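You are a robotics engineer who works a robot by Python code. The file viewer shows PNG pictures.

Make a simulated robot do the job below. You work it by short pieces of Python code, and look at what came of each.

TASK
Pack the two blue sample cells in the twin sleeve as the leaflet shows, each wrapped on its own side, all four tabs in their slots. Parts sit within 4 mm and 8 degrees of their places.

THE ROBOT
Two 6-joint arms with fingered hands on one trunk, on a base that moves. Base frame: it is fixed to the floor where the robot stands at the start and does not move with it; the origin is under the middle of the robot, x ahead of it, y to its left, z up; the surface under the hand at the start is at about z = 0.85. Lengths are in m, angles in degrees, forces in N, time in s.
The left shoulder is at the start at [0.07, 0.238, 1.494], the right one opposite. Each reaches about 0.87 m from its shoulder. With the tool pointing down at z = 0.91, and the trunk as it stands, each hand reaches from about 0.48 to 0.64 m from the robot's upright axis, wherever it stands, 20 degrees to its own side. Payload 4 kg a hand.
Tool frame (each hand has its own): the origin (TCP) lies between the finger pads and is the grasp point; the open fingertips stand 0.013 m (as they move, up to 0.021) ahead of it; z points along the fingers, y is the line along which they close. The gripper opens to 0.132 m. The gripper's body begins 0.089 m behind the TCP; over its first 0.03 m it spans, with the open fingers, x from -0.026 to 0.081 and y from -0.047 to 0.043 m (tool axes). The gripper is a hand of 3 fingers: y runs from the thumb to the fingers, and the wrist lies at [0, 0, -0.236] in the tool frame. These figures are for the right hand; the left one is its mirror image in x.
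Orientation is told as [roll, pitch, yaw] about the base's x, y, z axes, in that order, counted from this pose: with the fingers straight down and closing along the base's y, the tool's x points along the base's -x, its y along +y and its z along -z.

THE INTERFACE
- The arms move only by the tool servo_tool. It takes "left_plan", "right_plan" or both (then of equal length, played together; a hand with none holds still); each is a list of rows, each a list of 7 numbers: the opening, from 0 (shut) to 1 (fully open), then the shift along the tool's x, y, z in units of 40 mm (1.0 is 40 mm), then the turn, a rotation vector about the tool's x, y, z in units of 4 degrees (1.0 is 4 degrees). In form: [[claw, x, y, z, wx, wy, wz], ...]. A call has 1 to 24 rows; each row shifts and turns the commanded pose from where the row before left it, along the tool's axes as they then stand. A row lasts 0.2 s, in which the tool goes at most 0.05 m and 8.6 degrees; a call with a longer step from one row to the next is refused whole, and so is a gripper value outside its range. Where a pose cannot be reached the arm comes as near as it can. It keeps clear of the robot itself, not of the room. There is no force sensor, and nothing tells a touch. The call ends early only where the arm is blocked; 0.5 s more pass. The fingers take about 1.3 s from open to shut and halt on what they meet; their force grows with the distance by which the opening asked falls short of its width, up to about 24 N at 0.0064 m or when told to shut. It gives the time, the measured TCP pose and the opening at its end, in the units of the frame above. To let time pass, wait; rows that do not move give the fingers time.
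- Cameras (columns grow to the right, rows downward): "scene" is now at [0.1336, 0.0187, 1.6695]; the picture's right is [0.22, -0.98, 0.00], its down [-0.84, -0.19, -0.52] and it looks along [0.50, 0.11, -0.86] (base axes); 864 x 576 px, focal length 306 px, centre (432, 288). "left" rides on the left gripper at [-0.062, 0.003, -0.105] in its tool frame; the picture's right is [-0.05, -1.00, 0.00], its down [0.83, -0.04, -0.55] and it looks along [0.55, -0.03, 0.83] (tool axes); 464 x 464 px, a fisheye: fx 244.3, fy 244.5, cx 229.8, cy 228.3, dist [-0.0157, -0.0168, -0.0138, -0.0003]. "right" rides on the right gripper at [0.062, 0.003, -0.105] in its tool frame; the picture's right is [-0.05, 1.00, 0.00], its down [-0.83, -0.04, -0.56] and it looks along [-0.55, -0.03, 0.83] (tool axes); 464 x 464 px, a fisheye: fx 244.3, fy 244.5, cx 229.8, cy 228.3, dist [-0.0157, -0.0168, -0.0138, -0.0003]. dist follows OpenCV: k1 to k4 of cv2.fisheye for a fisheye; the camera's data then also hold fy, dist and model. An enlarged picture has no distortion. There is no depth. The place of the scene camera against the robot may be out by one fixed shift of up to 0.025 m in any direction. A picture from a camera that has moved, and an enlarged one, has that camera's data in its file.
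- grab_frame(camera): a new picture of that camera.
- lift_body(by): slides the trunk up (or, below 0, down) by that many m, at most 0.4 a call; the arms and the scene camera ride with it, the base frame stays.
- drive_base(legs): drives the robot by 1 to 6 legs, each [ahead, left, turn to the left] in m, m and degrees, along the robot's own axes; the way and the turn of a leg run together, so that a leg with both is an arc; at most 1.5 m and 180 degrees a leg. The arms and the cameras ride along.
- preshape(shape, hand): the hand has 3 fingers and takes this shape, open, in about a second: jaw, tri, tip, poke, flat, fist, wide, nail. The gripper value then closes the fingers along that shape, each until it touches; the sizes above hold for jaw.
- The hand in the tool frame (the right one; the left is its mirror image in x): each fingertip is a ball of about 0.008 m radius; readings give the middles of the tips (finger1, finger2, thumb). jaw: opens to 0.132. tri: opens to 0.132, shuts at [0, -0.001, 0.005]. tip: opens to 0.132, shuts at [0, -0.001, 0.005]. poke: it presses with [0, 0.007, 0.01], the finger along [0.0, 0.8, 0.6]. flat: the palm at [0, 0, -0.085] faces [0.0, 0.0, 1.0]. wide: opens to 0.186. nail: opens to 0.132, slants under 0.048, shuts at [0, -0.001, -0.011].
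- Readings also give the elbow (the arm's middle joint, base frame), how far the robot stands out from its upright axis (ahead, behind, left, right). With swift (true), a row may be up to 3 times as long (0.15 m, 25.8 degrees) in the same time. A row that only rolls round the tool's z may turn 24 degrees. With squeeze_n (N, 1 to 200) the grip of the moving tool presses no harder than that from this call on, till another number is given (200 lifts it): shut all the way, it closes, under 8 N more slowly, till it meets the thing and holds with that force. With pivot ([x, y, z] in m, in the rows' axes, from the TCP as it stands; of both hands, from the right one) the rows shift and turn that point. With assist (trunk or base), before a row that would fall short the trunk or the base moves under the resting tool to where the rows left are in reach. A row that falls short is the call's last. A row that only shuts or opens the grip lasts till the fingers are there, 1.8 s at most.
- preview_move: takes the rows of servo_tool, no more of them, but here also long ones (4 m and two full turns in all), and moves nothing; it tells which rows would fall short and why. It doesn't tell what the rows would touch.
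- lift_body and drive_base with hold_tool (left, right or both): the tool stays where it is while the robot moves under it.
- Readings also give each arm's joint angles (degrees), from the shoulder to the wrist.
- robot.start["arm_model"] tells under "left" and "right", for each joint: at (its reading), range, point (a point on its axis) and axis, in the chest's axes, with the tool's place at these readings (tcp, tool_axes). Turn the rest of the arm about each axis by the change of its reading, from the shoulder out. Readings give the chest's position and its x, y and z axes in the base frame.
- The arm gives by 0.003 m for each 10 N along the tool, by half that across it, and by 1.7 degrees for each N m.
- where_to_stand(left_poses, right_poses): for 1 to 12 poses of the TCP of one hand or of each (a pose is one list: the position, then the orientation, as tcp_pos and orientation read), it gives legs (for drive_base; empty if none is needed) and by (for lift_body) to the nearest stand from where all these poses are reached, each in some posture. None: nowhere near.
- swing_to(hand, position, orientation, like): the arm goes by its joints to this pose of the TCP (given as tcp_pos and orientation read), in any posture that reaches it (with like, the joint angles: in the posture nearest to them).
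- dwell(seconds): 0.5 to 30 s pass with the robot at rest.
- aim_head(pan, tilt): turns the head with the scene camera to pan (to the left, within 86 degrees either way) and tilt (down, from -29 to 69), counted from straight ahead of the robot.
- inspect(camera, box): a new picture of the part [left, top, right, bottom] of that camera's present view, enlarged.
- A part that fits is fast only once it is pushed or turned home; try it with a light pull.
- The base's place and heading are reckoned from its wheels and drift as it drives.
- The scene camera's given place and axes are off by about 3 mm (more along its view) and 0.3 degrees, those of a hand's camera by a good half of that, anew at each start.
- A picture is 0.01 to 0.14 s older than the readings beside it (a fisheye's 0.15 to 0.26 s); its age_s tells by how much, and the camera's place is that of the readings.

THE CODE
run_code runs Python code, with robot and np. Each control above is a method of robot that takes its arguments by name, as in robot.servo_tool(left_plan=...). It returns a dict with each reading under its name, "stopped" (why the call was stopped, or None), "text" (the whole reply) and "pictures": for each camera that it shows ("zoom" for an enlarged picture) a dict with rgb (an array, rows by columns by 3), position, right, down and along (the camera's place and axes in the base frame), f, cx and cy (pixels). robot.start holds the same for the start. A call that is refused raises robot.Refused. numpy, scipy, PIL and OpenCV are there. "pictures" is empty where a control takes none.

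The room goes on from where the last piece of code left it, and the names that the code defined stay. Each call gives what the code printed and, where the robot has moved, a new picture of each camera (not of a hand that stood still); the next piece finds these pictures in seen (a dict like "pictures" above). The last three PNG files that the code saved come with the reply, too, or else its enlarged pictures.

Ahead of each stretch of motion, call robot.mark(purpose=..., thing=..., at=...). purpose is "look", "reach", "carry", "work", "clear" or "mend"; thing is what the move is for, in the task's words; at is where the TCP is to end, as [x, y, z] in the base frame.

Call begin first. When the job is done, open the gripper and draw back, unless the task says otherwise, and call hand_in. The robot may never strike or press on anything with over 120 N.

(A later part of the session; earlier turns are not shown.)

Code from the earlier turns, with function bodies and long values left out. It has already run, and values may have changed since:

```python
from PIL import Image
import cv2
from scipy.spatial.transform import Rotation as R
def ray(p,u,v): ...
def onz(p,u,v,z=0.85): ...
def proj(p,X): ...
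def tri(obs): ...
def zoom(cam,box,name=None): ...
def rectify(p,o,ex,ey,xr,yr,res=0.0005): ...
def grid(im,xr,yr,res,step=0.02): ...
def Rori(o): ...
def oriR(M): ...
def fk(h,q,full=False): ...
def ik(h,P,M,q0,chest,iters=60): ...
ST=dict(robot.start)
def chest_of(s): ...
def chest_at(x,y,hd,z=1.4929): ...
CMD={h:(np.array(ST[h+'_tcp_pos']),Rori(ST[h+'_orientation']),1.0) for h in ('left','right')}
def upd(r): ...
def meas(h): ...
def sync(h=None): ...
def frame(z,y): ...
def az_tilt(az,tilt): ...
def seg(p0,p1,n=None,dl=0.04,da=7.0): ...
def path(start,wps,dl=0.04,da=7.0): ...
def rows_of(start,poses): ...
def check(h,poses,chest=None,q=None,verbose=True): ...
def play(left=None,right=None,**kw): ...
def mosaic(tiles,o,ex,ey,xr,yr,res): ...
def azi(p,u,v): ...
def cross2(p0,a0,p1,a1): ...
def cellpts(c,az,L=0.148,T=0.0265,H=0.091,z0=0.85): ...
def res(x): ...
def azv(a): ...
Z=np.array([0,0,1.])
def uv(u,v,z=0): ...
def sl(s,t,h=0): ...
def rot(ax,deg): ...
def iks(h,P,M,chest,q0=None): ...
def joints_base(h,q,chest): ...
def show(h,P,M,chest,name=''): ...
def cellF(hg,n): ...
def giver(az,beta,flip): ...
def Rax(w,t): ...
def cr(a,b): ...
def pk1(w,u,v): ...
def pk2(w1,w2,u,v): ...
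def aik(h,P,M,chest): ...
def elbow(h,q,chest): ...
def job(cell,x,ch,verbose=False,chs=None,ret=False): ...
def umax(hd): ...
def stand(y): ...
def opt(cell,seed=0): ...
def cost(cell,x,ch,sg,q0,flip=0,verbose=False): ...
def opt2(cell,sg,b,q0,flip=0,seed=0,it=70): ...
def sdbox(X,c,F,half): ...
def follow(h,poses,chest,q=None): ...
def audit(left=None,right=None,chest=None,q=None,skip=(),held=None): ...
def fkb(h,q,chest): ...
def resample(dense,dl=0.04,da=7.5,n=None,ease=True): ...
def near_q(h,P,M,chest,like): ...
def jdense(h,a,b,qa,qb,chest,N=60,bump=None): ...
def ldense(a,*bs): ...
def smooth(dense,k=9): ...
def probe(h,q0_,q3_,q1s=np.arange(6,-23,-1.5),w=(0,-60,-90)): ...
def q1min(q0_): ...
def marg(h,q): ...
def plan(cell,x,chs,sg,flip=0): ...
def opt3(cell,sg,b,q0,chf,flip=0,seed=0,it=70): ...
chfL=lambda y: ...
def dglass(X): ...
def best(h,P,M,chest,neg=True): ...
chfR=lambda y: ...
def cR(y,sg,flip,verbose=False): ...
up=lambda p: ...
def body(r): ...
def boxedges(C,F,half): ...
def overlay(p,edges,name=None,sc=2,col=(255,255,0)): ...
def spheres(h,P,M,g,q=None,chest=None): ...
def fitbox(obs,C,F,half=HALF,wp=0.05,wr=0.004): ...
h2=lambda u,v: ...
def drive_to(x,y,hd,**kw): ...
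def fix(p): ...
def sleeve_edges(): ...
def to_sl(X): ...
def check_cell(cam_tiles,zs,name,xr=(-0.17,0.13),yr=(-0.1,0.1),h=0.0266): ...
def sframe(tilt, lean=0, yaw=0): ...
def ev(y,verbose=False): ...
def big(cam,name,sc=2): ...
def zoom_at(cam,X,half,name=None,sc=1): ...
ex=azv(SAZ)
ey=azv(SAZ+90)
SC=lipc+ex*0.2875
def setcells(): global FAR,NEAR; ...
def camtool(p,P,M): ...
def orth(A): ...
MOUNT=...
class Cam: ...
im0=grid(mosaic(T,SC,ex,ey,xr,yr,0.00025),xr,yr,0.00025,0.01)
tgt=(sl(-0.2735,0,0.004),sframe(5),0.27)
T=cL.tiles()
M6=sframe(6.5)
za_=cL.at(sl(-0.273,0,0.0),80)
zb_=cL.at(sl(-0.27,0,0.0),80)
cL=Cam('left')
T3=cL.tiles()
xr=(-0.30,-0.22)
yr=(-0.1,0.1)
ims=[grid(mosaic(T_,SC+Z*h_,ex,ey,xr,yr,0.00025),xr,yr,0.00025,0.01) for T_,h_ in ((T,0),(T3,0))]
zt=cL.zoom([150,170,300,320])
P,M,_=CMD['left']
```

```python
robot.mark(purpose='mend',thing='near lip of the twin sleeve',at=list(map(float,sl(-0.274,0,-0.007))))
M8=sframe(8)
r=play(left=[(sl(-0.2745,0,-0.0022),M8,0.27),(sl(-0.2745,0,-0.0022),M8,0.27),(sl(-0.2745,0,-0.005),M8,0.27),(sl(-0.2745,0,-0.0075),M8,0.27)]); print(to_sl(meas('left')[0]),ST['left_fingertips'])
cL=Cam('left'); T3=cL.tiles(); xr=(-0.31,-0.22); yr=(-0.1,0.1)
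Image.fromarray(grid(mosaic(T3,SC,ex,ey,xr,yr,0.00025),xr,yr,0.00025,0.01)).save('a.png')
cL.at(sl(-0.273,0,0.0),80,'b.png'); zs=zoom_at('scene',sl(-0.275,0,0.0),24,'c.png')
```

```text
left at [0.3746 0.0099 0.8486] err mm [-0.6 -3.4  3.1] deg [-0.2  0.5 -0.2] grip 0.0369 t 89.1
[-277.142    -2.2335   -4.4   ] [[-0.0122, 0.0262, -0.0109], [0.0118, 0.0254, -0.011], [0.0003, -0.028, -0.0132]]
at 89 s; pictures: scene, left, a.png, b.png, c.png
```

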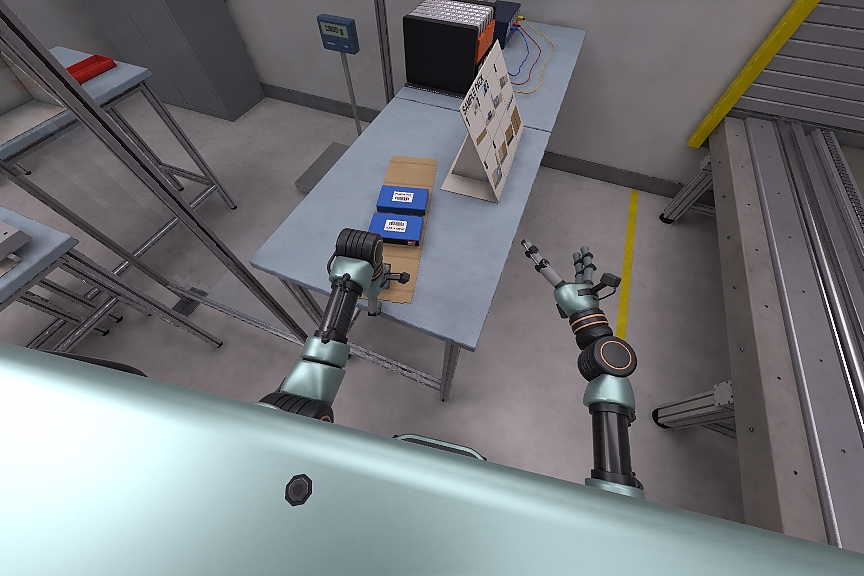

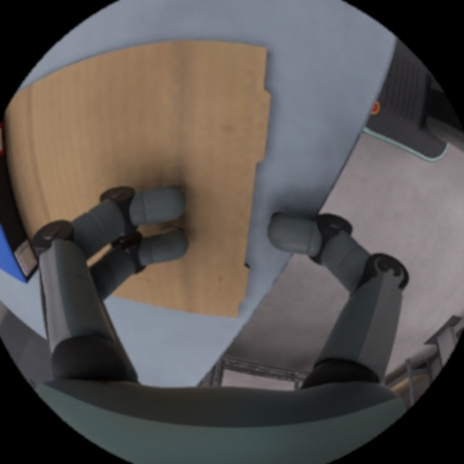

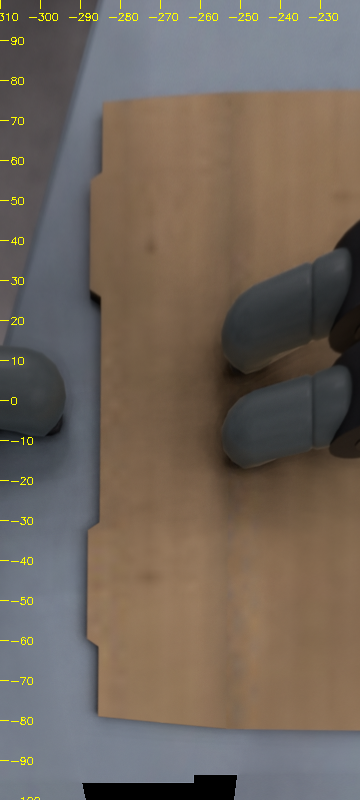

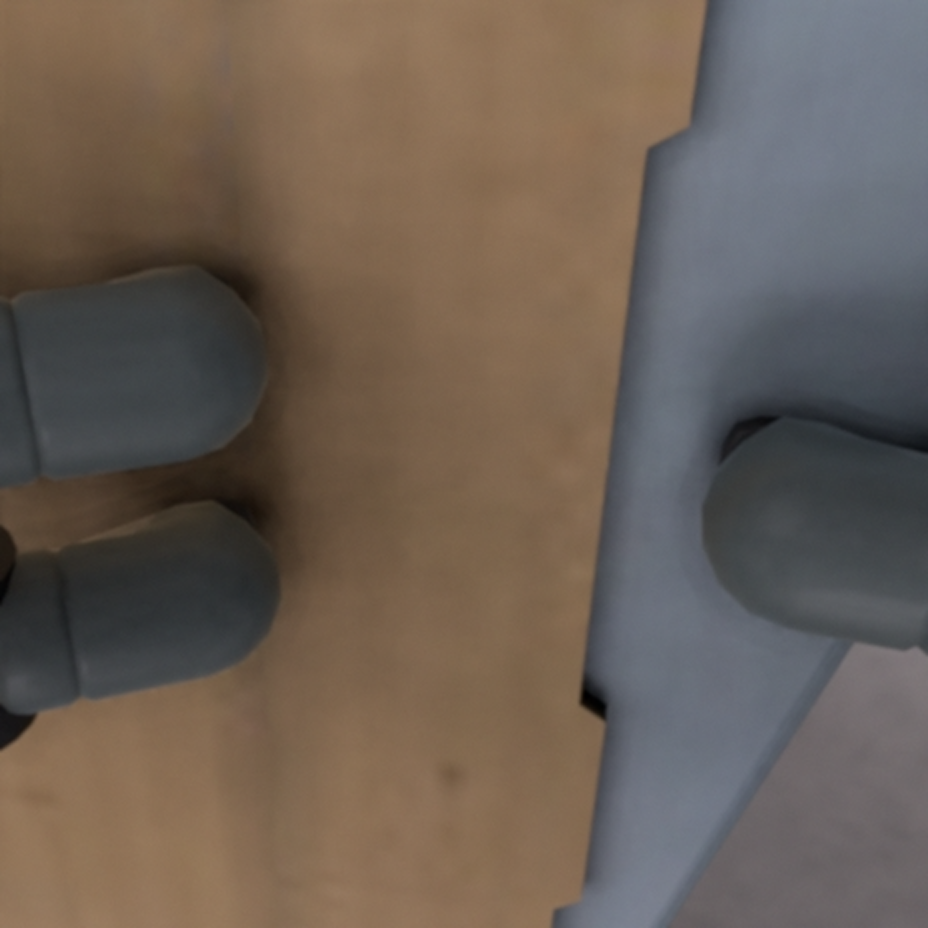

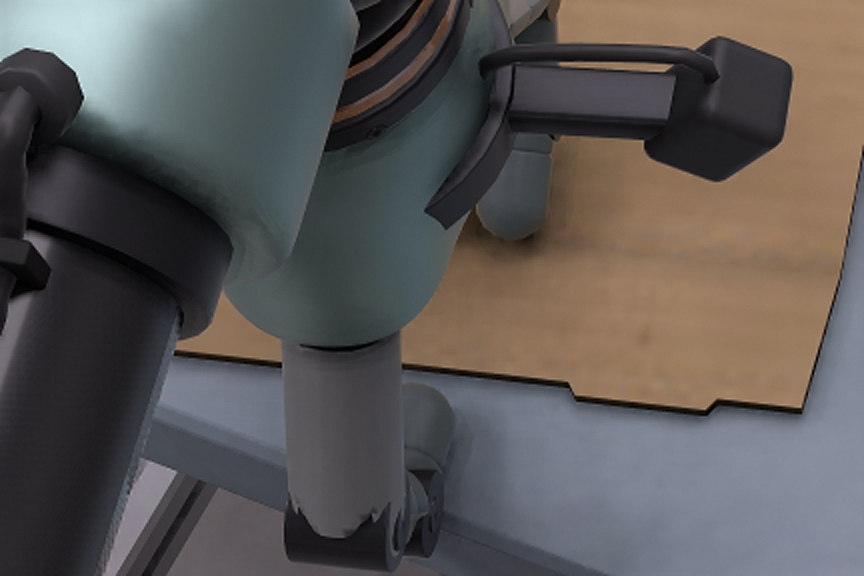

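```python
robot.mark(purpose='work',thing='near lip of the twin sleeve',at=list(map(float,sl(-0.2665,0,-0.0065))))
r=play(left=[(sl(-0.2745+0.0027*k,0,-0.0066),M8,0.27-0.025*k) for k in (1,2,3)]); print(to_sl(meas('left')[0]),ST['left_fingertips'])
cL=Cam('left'); cL.at(sl(-0.273,0,0.0),80,'b.png'); zs=zoom_at('scene',sl(-0.275,0,0.0),24,'c.png')
```

```text
left at [0.3805 0.0164 0.8467] err mm [-1.  -2.   0.3] deg [-0.   0.2 -0.2] grip 0.0215 t 90.2
[-268.4662   -0.8951   -6.3   ] [[-0.0122, 0.0187, -0.0119], [0.0122, 0.0173, -0.0115], [-0.0003, -0.0187, -0.0145]]
at 90 s; pictures: scene, left, b.png, c.png
```

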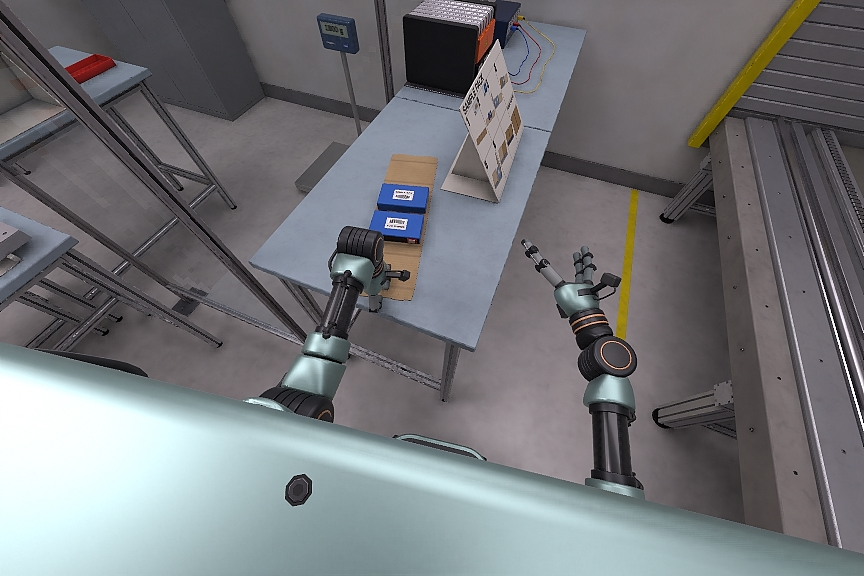

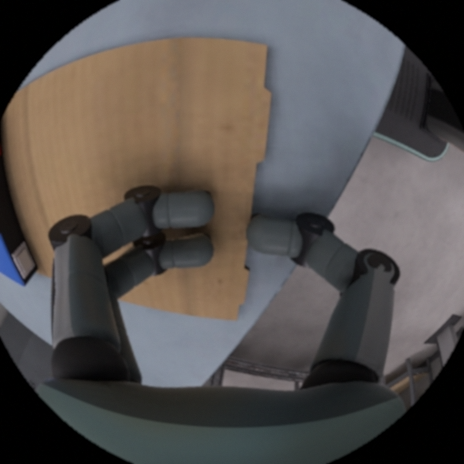

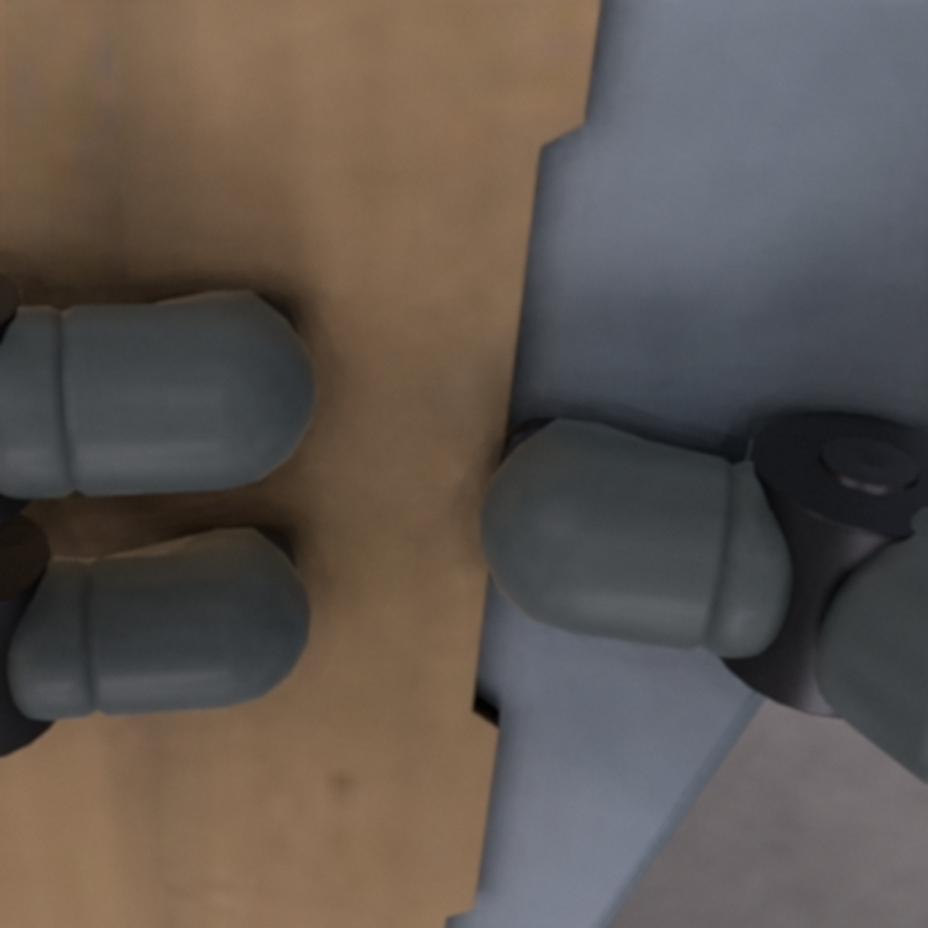

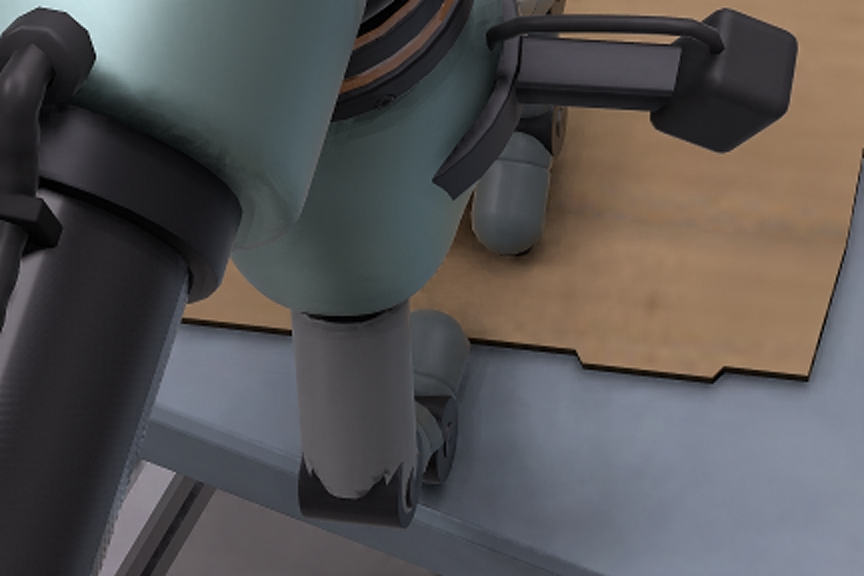

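```python
Pc,Mc_,gc=CMD['left']
robot.mark(purpose='work',thing='near lip of the twin sleeve',at=list(map(float,Pc+ex*0.0045+Z*0.015)))
r=play(left=[(Pc+ex*a_+Z*b_,Mc_,gc) for a_,b_ in ((0.0007,0.003),(0.0014,0.007),(0.0026,0.011),(0.0045,0.015))]); print(to_sl(meas('left')[0]),ST['left_fingertips'])
cL=Cam('left'); cL.at(sl(-0.268,0,0.01),80,'b.png'); zs=zoom_at('scene',sl(-0.275,0,0.0),24,'c.png')
```

```text
left at [0.3852 0.02   0.8587] err mm [ 0.2 -1.2 -2.7] deg [ 0.1  0.1 -0.2] grip 0.0269 t 91.4
[-262.5481   -1.0551    5.7   ] [[-0.0119, 0.0205, -0.0101], [0.0123, 0.0217, -0.0107], [-0.0003, -0.0224, -0.0115]]
at 91 s; pictures: scene, left, b.png, c.png
```

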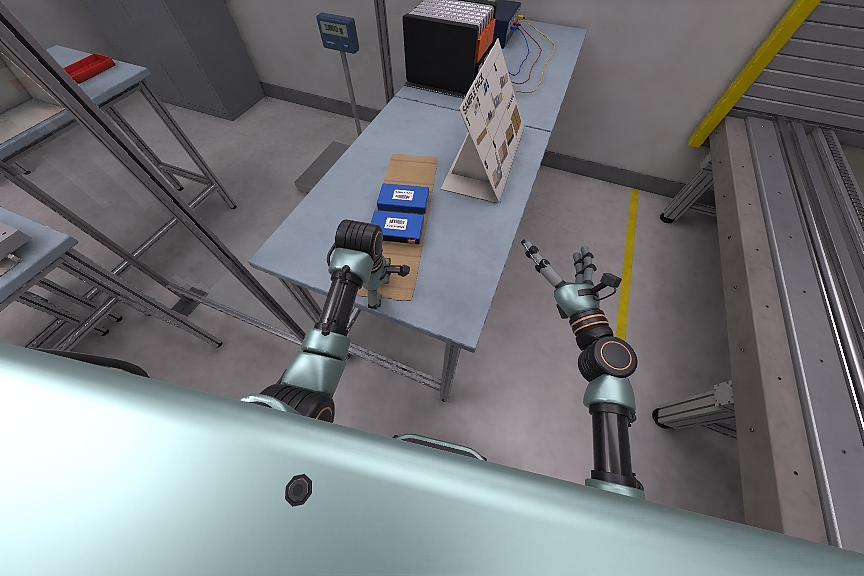

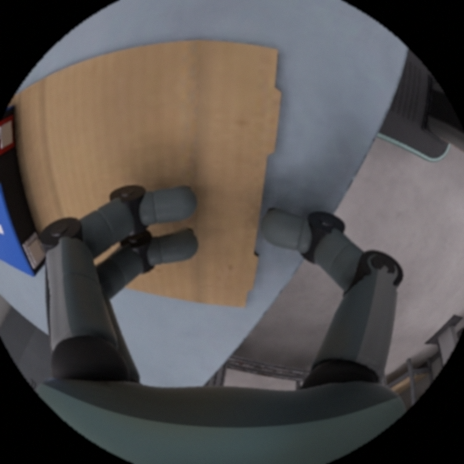

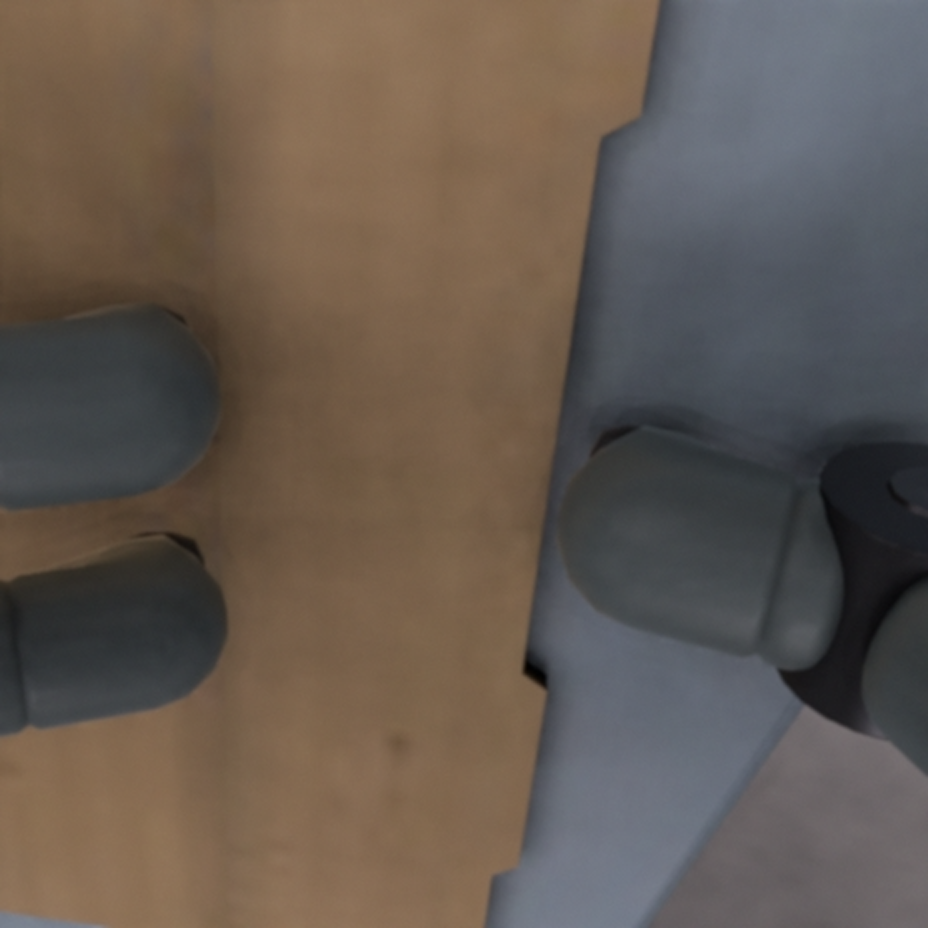

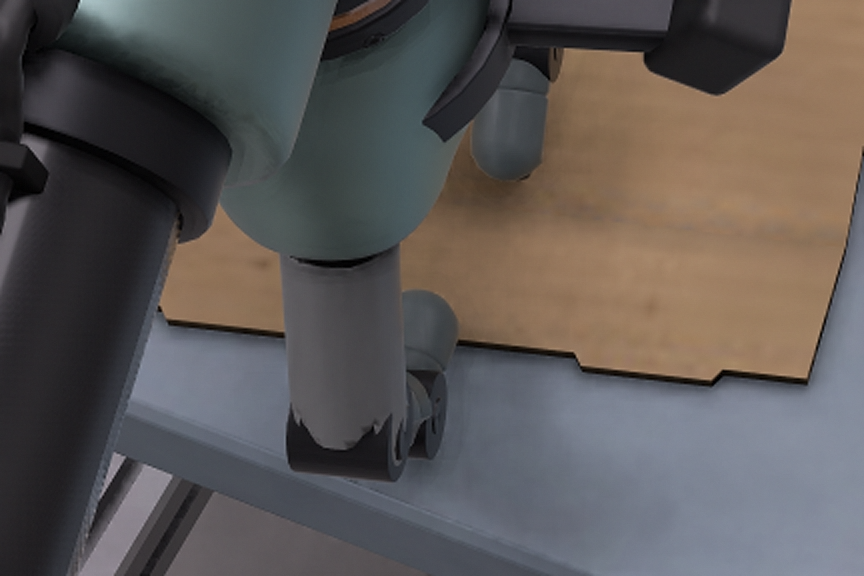

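```python
cL=Cam('left'); T3=cL.tiles(); xr=(-0.31,-0.20); yr=(-0.1,0.1)
zs=zoom_at('scene',sl(-0.2,0,0.0),60)
P,M,_=CMD['left']; print(to_sl(P),to_sl(cL.pos),[to_sl(P+M@np.array(t_)) for t_ in ST['left_fingertips']])
Image.fromarray(np.hstack([grid(mosaic(T_,SC+Z*h_,ex,ey,xr,yr,0.00025),xr,yr,0.00025,0.01) for T_,h_ in ((T3,0),(T3,0.008),([zs],0))])).save('a.png')
zs=zoom_at('scene',sl(0,0,0.0),48); check_cell(None,[zs],'b.png',xr=(-0.14,0.16))
```

```text
[-261.9   -0.     8.4] [-273.5424  -62.      112.7957] [array([-243.0052,  -11.9   ,   21.2548]), array([-241.9003,   12.3   ,   22.0159]), array([-285.6825,   -0.3   ,   16.6706])]
at 91 s; pictures: a.png, b.png
```

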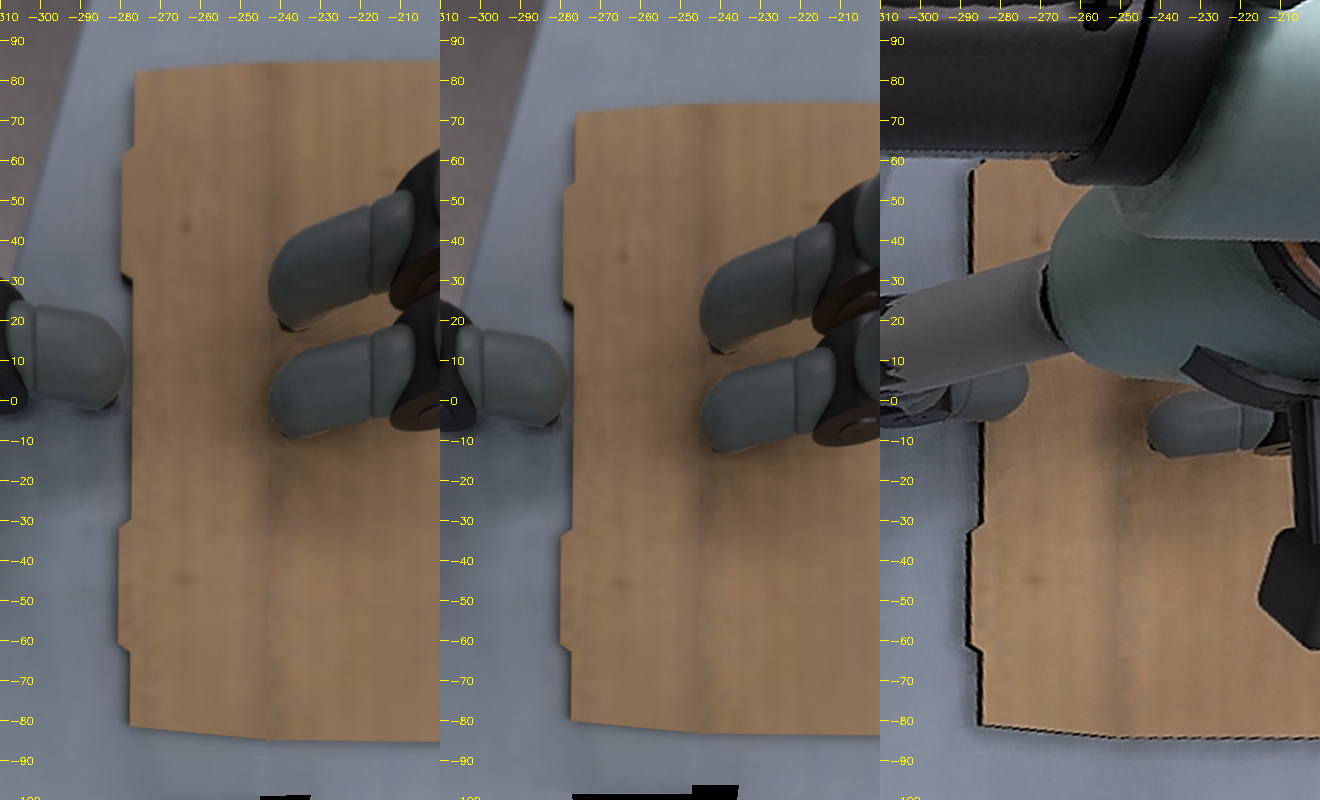

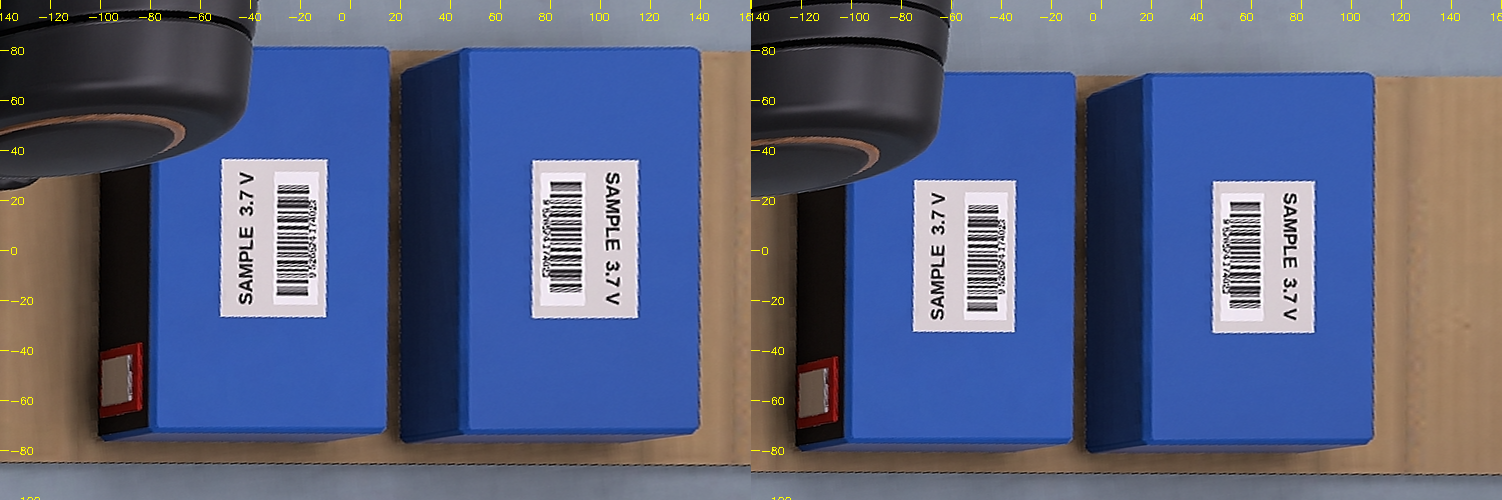

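```python
SC=SC+ex*0.0105; setcells()     # lip edge now at s=-0.2875 as the left camera sees it
robot.mark(purpose='mend',thing='near lip of the twin sleeve',at=list(map(float,sl(-0.264,0,-0.0035))))
r=play(left=[(sl(-0.266,0,0.006),M8,0.33),(sl(-0.2645,0,0.001),M8,0.33),(sl(-0.2645,0,-0.0032),M8,0.33)]); print(to_sl(meas('left')[0]),ST['left_fingertips'])
def lipview(name='a.png',xr=(-0.31,-0.20)):
    global cL
    cL=Cam('left'); T3=cL.tiles(); yr=(-0.1,0.1); P,M,_=CMD['left']
    a=grid(mosaic(T3,SC,ex,ey,xr,yr,0.00025),xr,yr,0.00025,0.01); b=cv2.resize(cL.at(P,80)['rgb'],(a.shape[0],)*2,interpolation=cv2.INTER_CUBIC)
    Image.fromarray(np.hstack([a,b])).save(name)
lipview(); zs=zoom_at('scene',sl(-0.275,0,0.0),24,'c.png')
```

```text
left at [0.3907 0.0257 0.8524] err mm [-0.5 -0.5  2.6] deg [ 0.   0.1 -0.1] grip 0.0422 t 92.5
[-265.1867   -0.0867   -0.6   ] [[-0.0119, 0.0303, -0.0108], [0.0123, 0.0301, -0.0114], [-0.0004, -0.0299, -0.0121]]
at 92 s; pictures: scene, left, a.png, c.png
```

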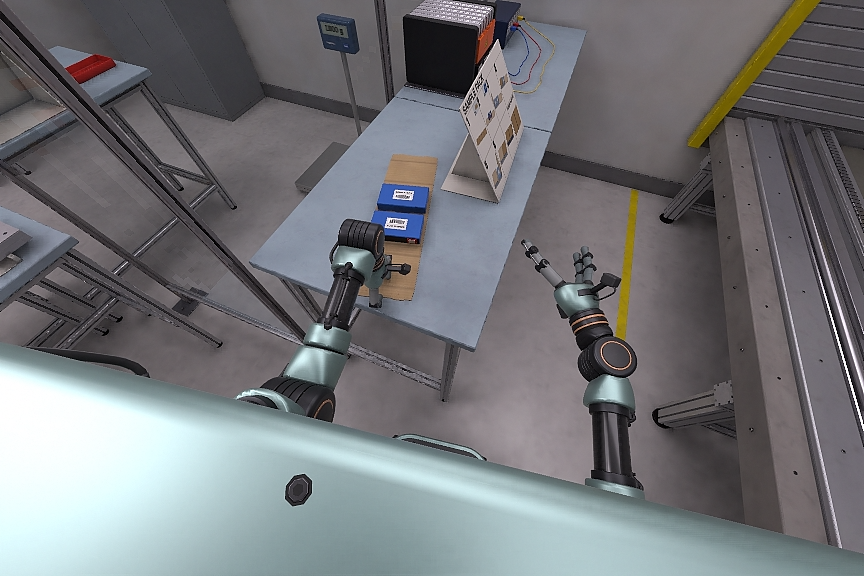

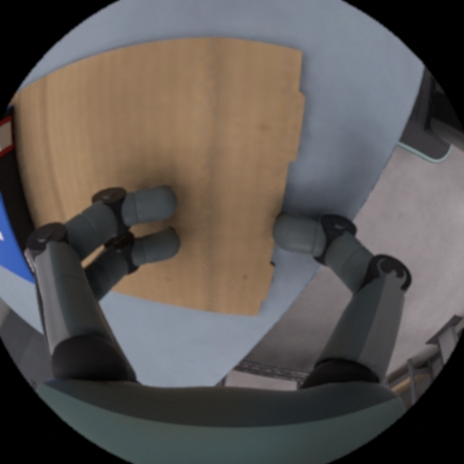

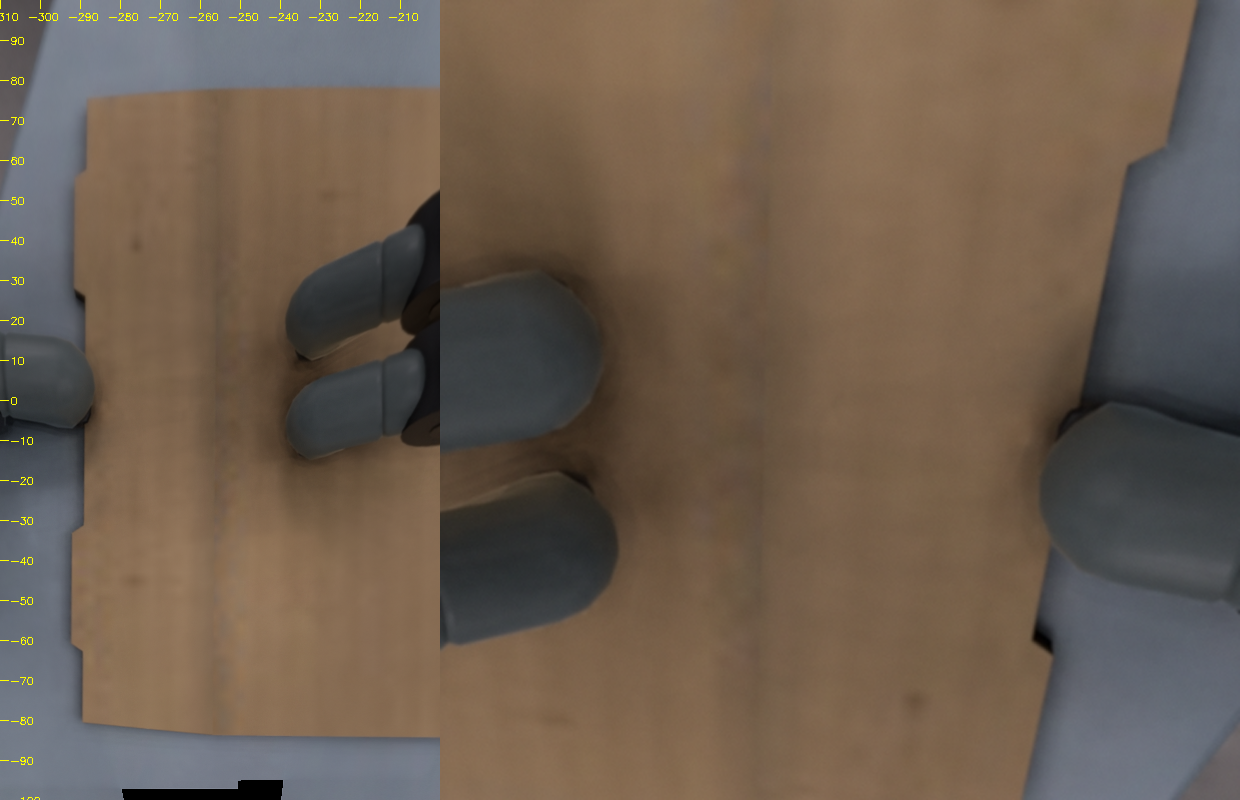

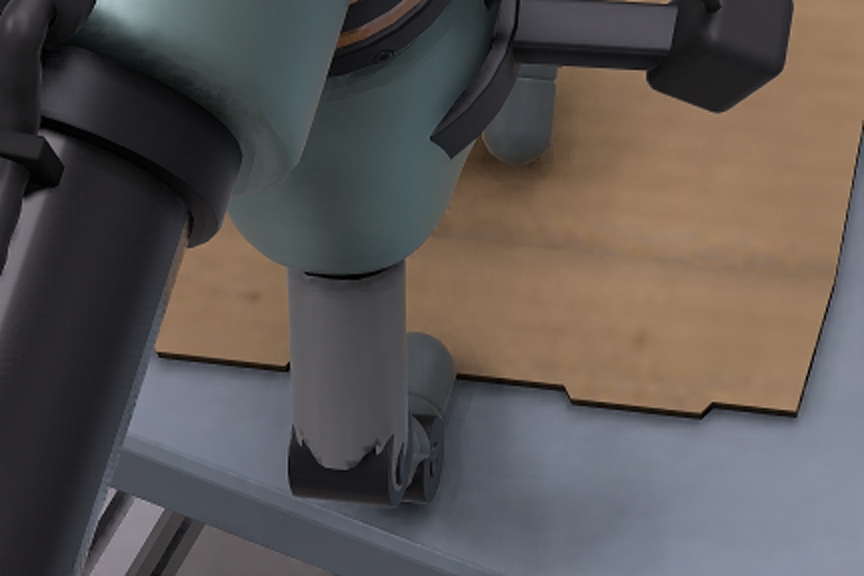

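```python
r=play(left=[(sl(-0.267,0,-0.002),M8,0.33),(sl(-0.2695,0,-0.0025),M8,0.33),(sl(-0.2695,0,-0.0036),M8,0.33)]); print(to_sl(meas('left')[0]),ST['left_fingertips'],ST['chest position'])
lipview(); zs=zoom_at('scene',sl(-0.275,0,0.0),24,'c.png')
```

```text
left at [0.3882 0.0232 0.853 ] err mm [0.9 0.1 3.6] deg [ 0.1  0.1 -0.1] grip 0.0428 t 93.6
[-268.7028   -0.4562    0.    ] [[-0.0119, 0.0303, -0.0108], [0.0123, 0.0301, -0.0114], [-0.0001, -0.0278, -0.0128]] [0.0998, -0.4343, 1.3746]
at 94 s; pictures: scene, a.png, c.png
```

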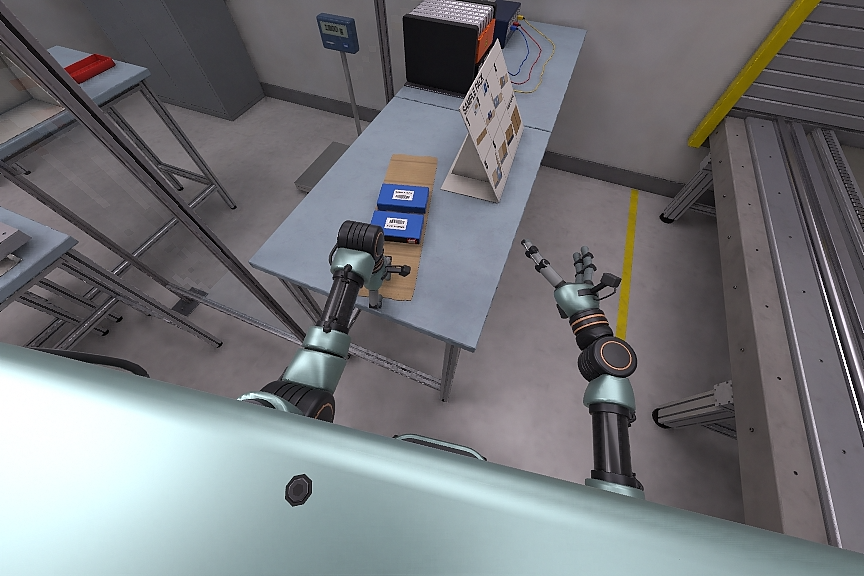

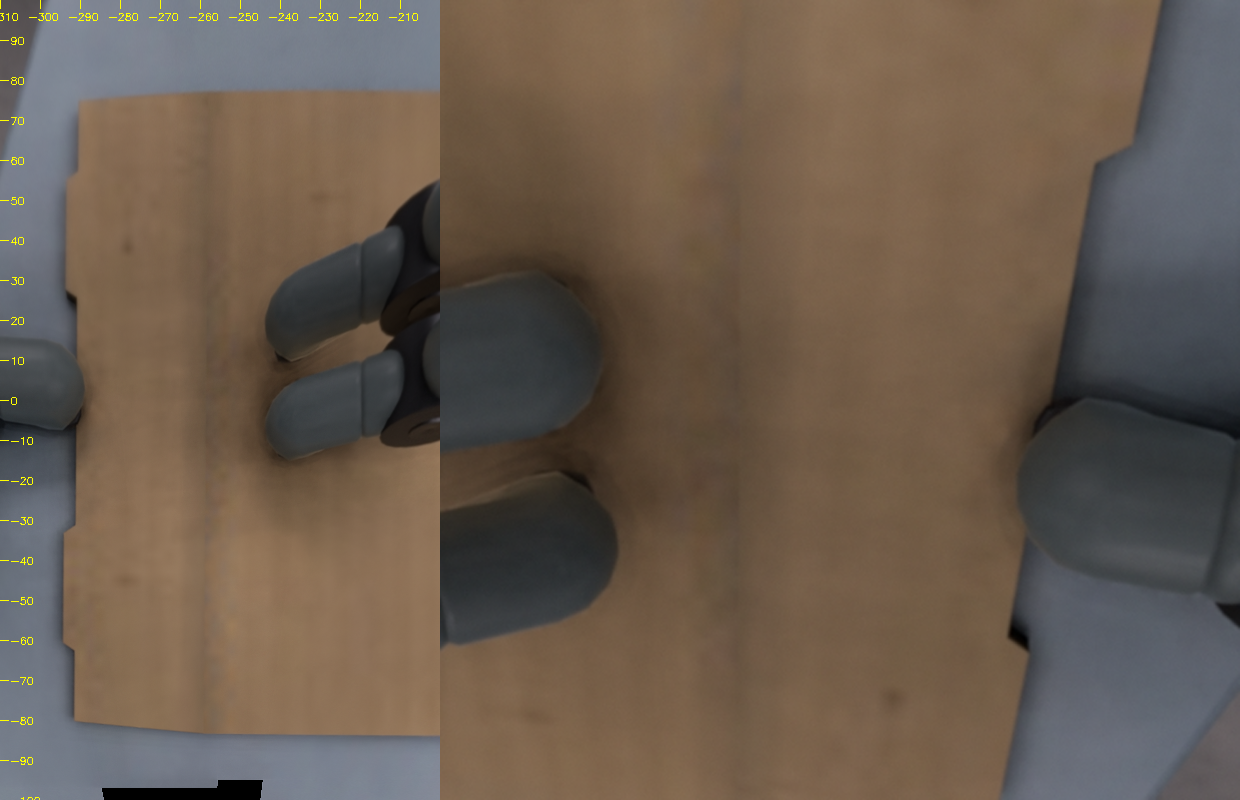

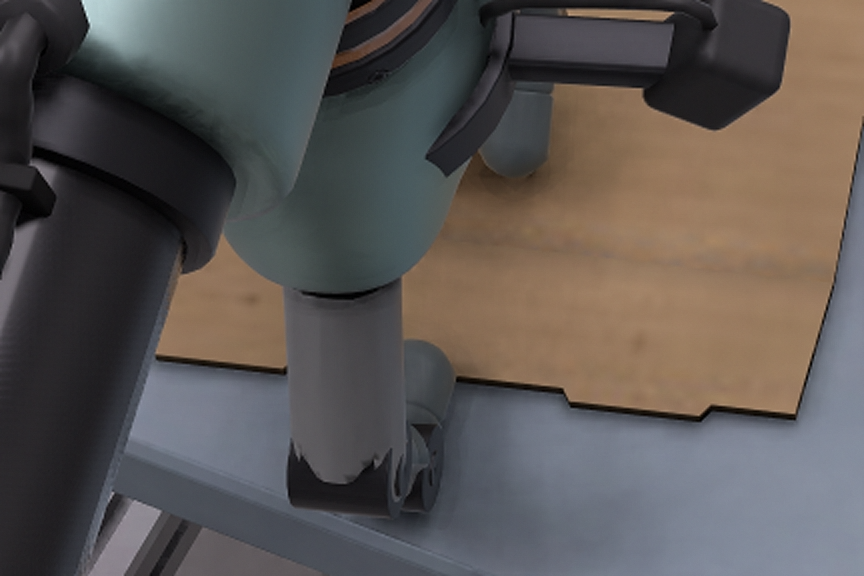

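```python
r=play(left=[(sl(-0.2695,0,0.002),M8,0.33),(sl(-0.271,0,0.004),M8,0.33),(sl(-0.271,0,0.0005),M8,0.33),(sl(-0.271,0,-0.0036),M8,0.33)]); print(to_sl(meas('left')[0]),ST['left_fingertips'],ST['chest position'])
lipview(); zs=zoom_at('scene',sl(-0.275,0,0.0),24,'c.png')
```

```text
left at [0.3855 0.0204 0.8494] err mm [-0.6 -1.7  0. ] deg [-0.   0.2 -0.1] grip 0.0432 t 94.8
[-272.5632   -0.9331   -3.6   ] [[-0.0119, 0.0303, -0.0108], [0.0123, 0.0301, -0.0114], [0.0003, -0.0309, -0.0126]] [0.0994, -0.4348, 1.3747]
at 95 s; pictures: scene, left, a.png, c.png
```

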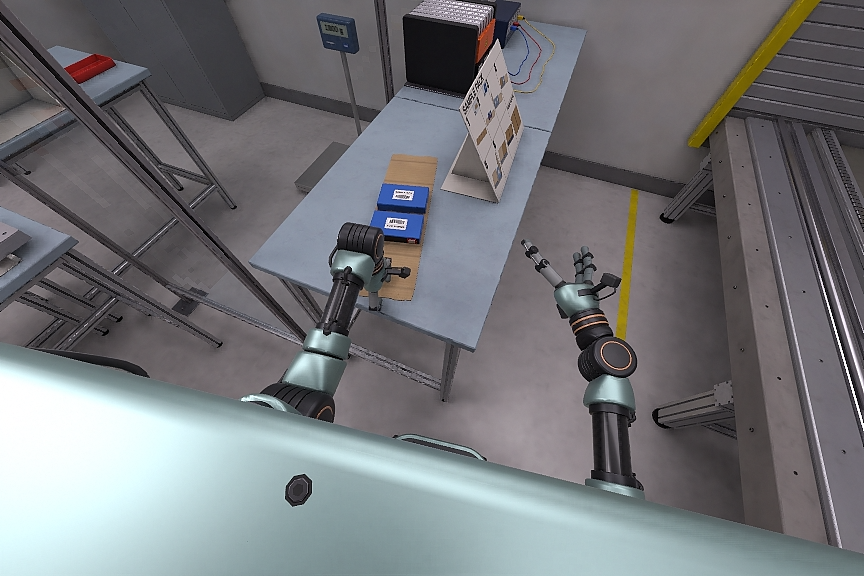

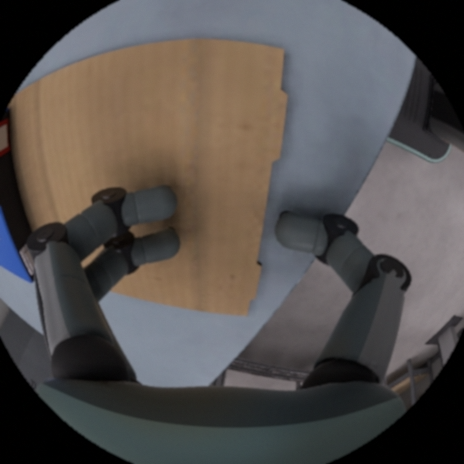

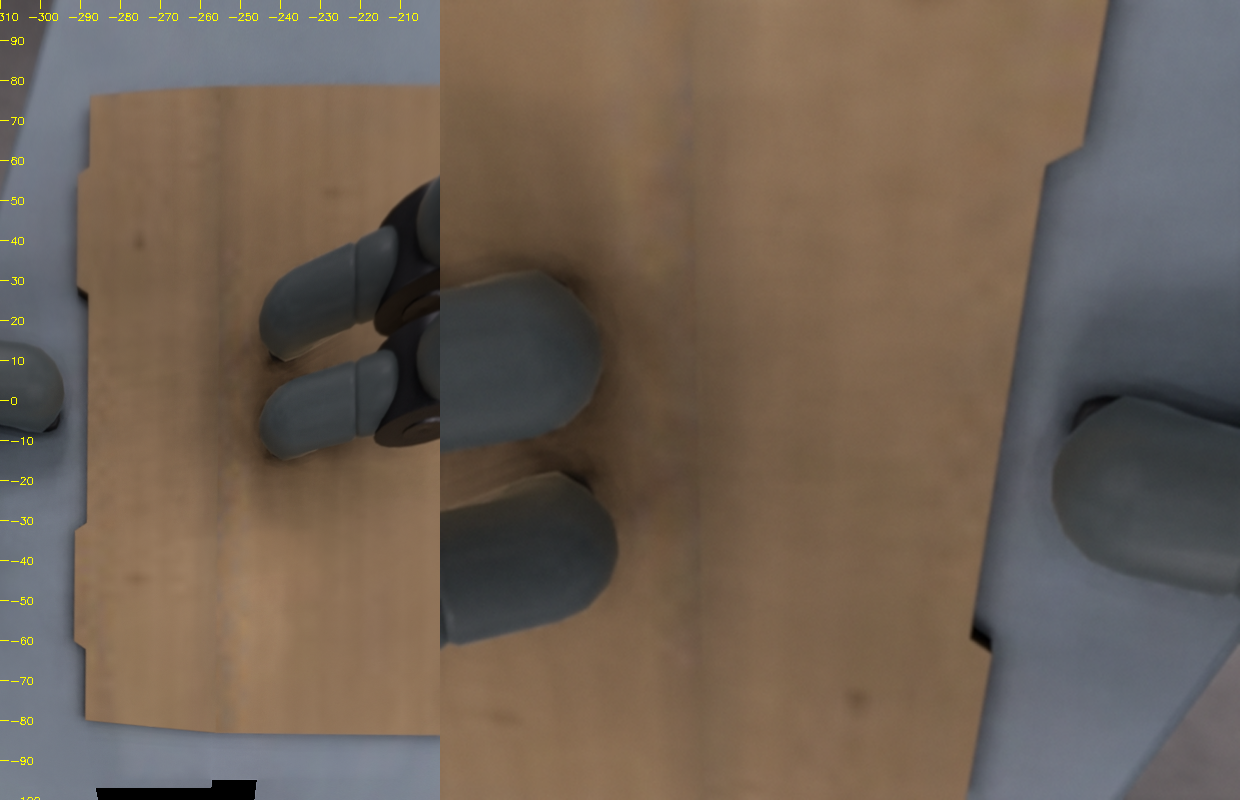

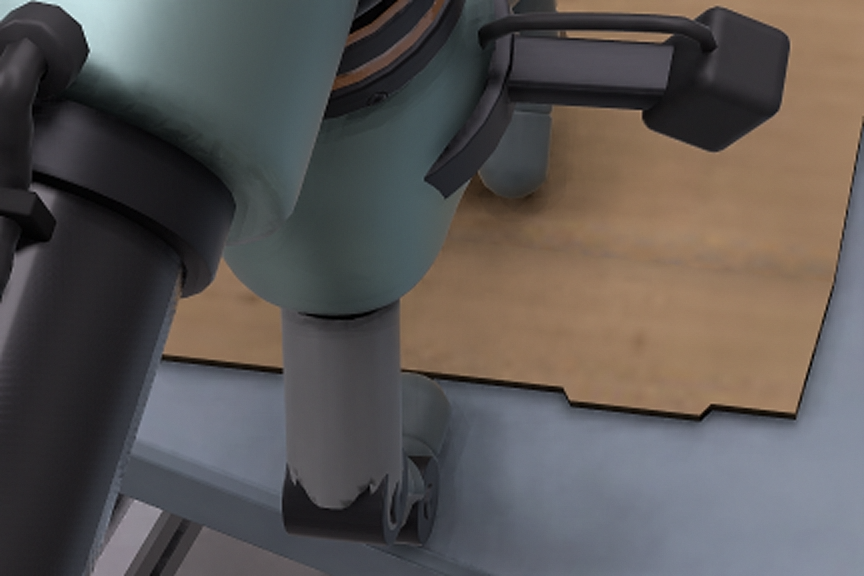

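```python
robot.mark(purpose='work',thing='near lip of the twin sleeve',at=list(map(float,sl(-0.253,0,0.0064))))
r=play(left=[(sl(a_,0,b_),M8,0.33) for a_,b_ in ((-0.266,-0.0036),(-0.2615,-0.0036),(-0.2594,-0.0016),(-0.2574,0.0008),(-0.2554,0.0036),(-0.2532,0.007))]); print(to_sl(meas('left')[0]),ST['left_fingertips'])
lipview(); zs=zoom_at('scene',sl(-0.275,0,0.0),24,'c.png')
```

```text
left at [0.3957 0.0308 0.8582] err mm [-4.3 -2.5 -1.8] deg [-0.1  0.3 -0.1] grip 0.0463 t 96.4
[-258.0914    0.7302    5.2   ] [[-0.0119, 0.0303, -0.0108], [0.0123, 0.0301, -0.0114], [-0.0001, -0.0326, -0.0097]]
at 96 s; pictures: scene, left, a.png, c.png
```

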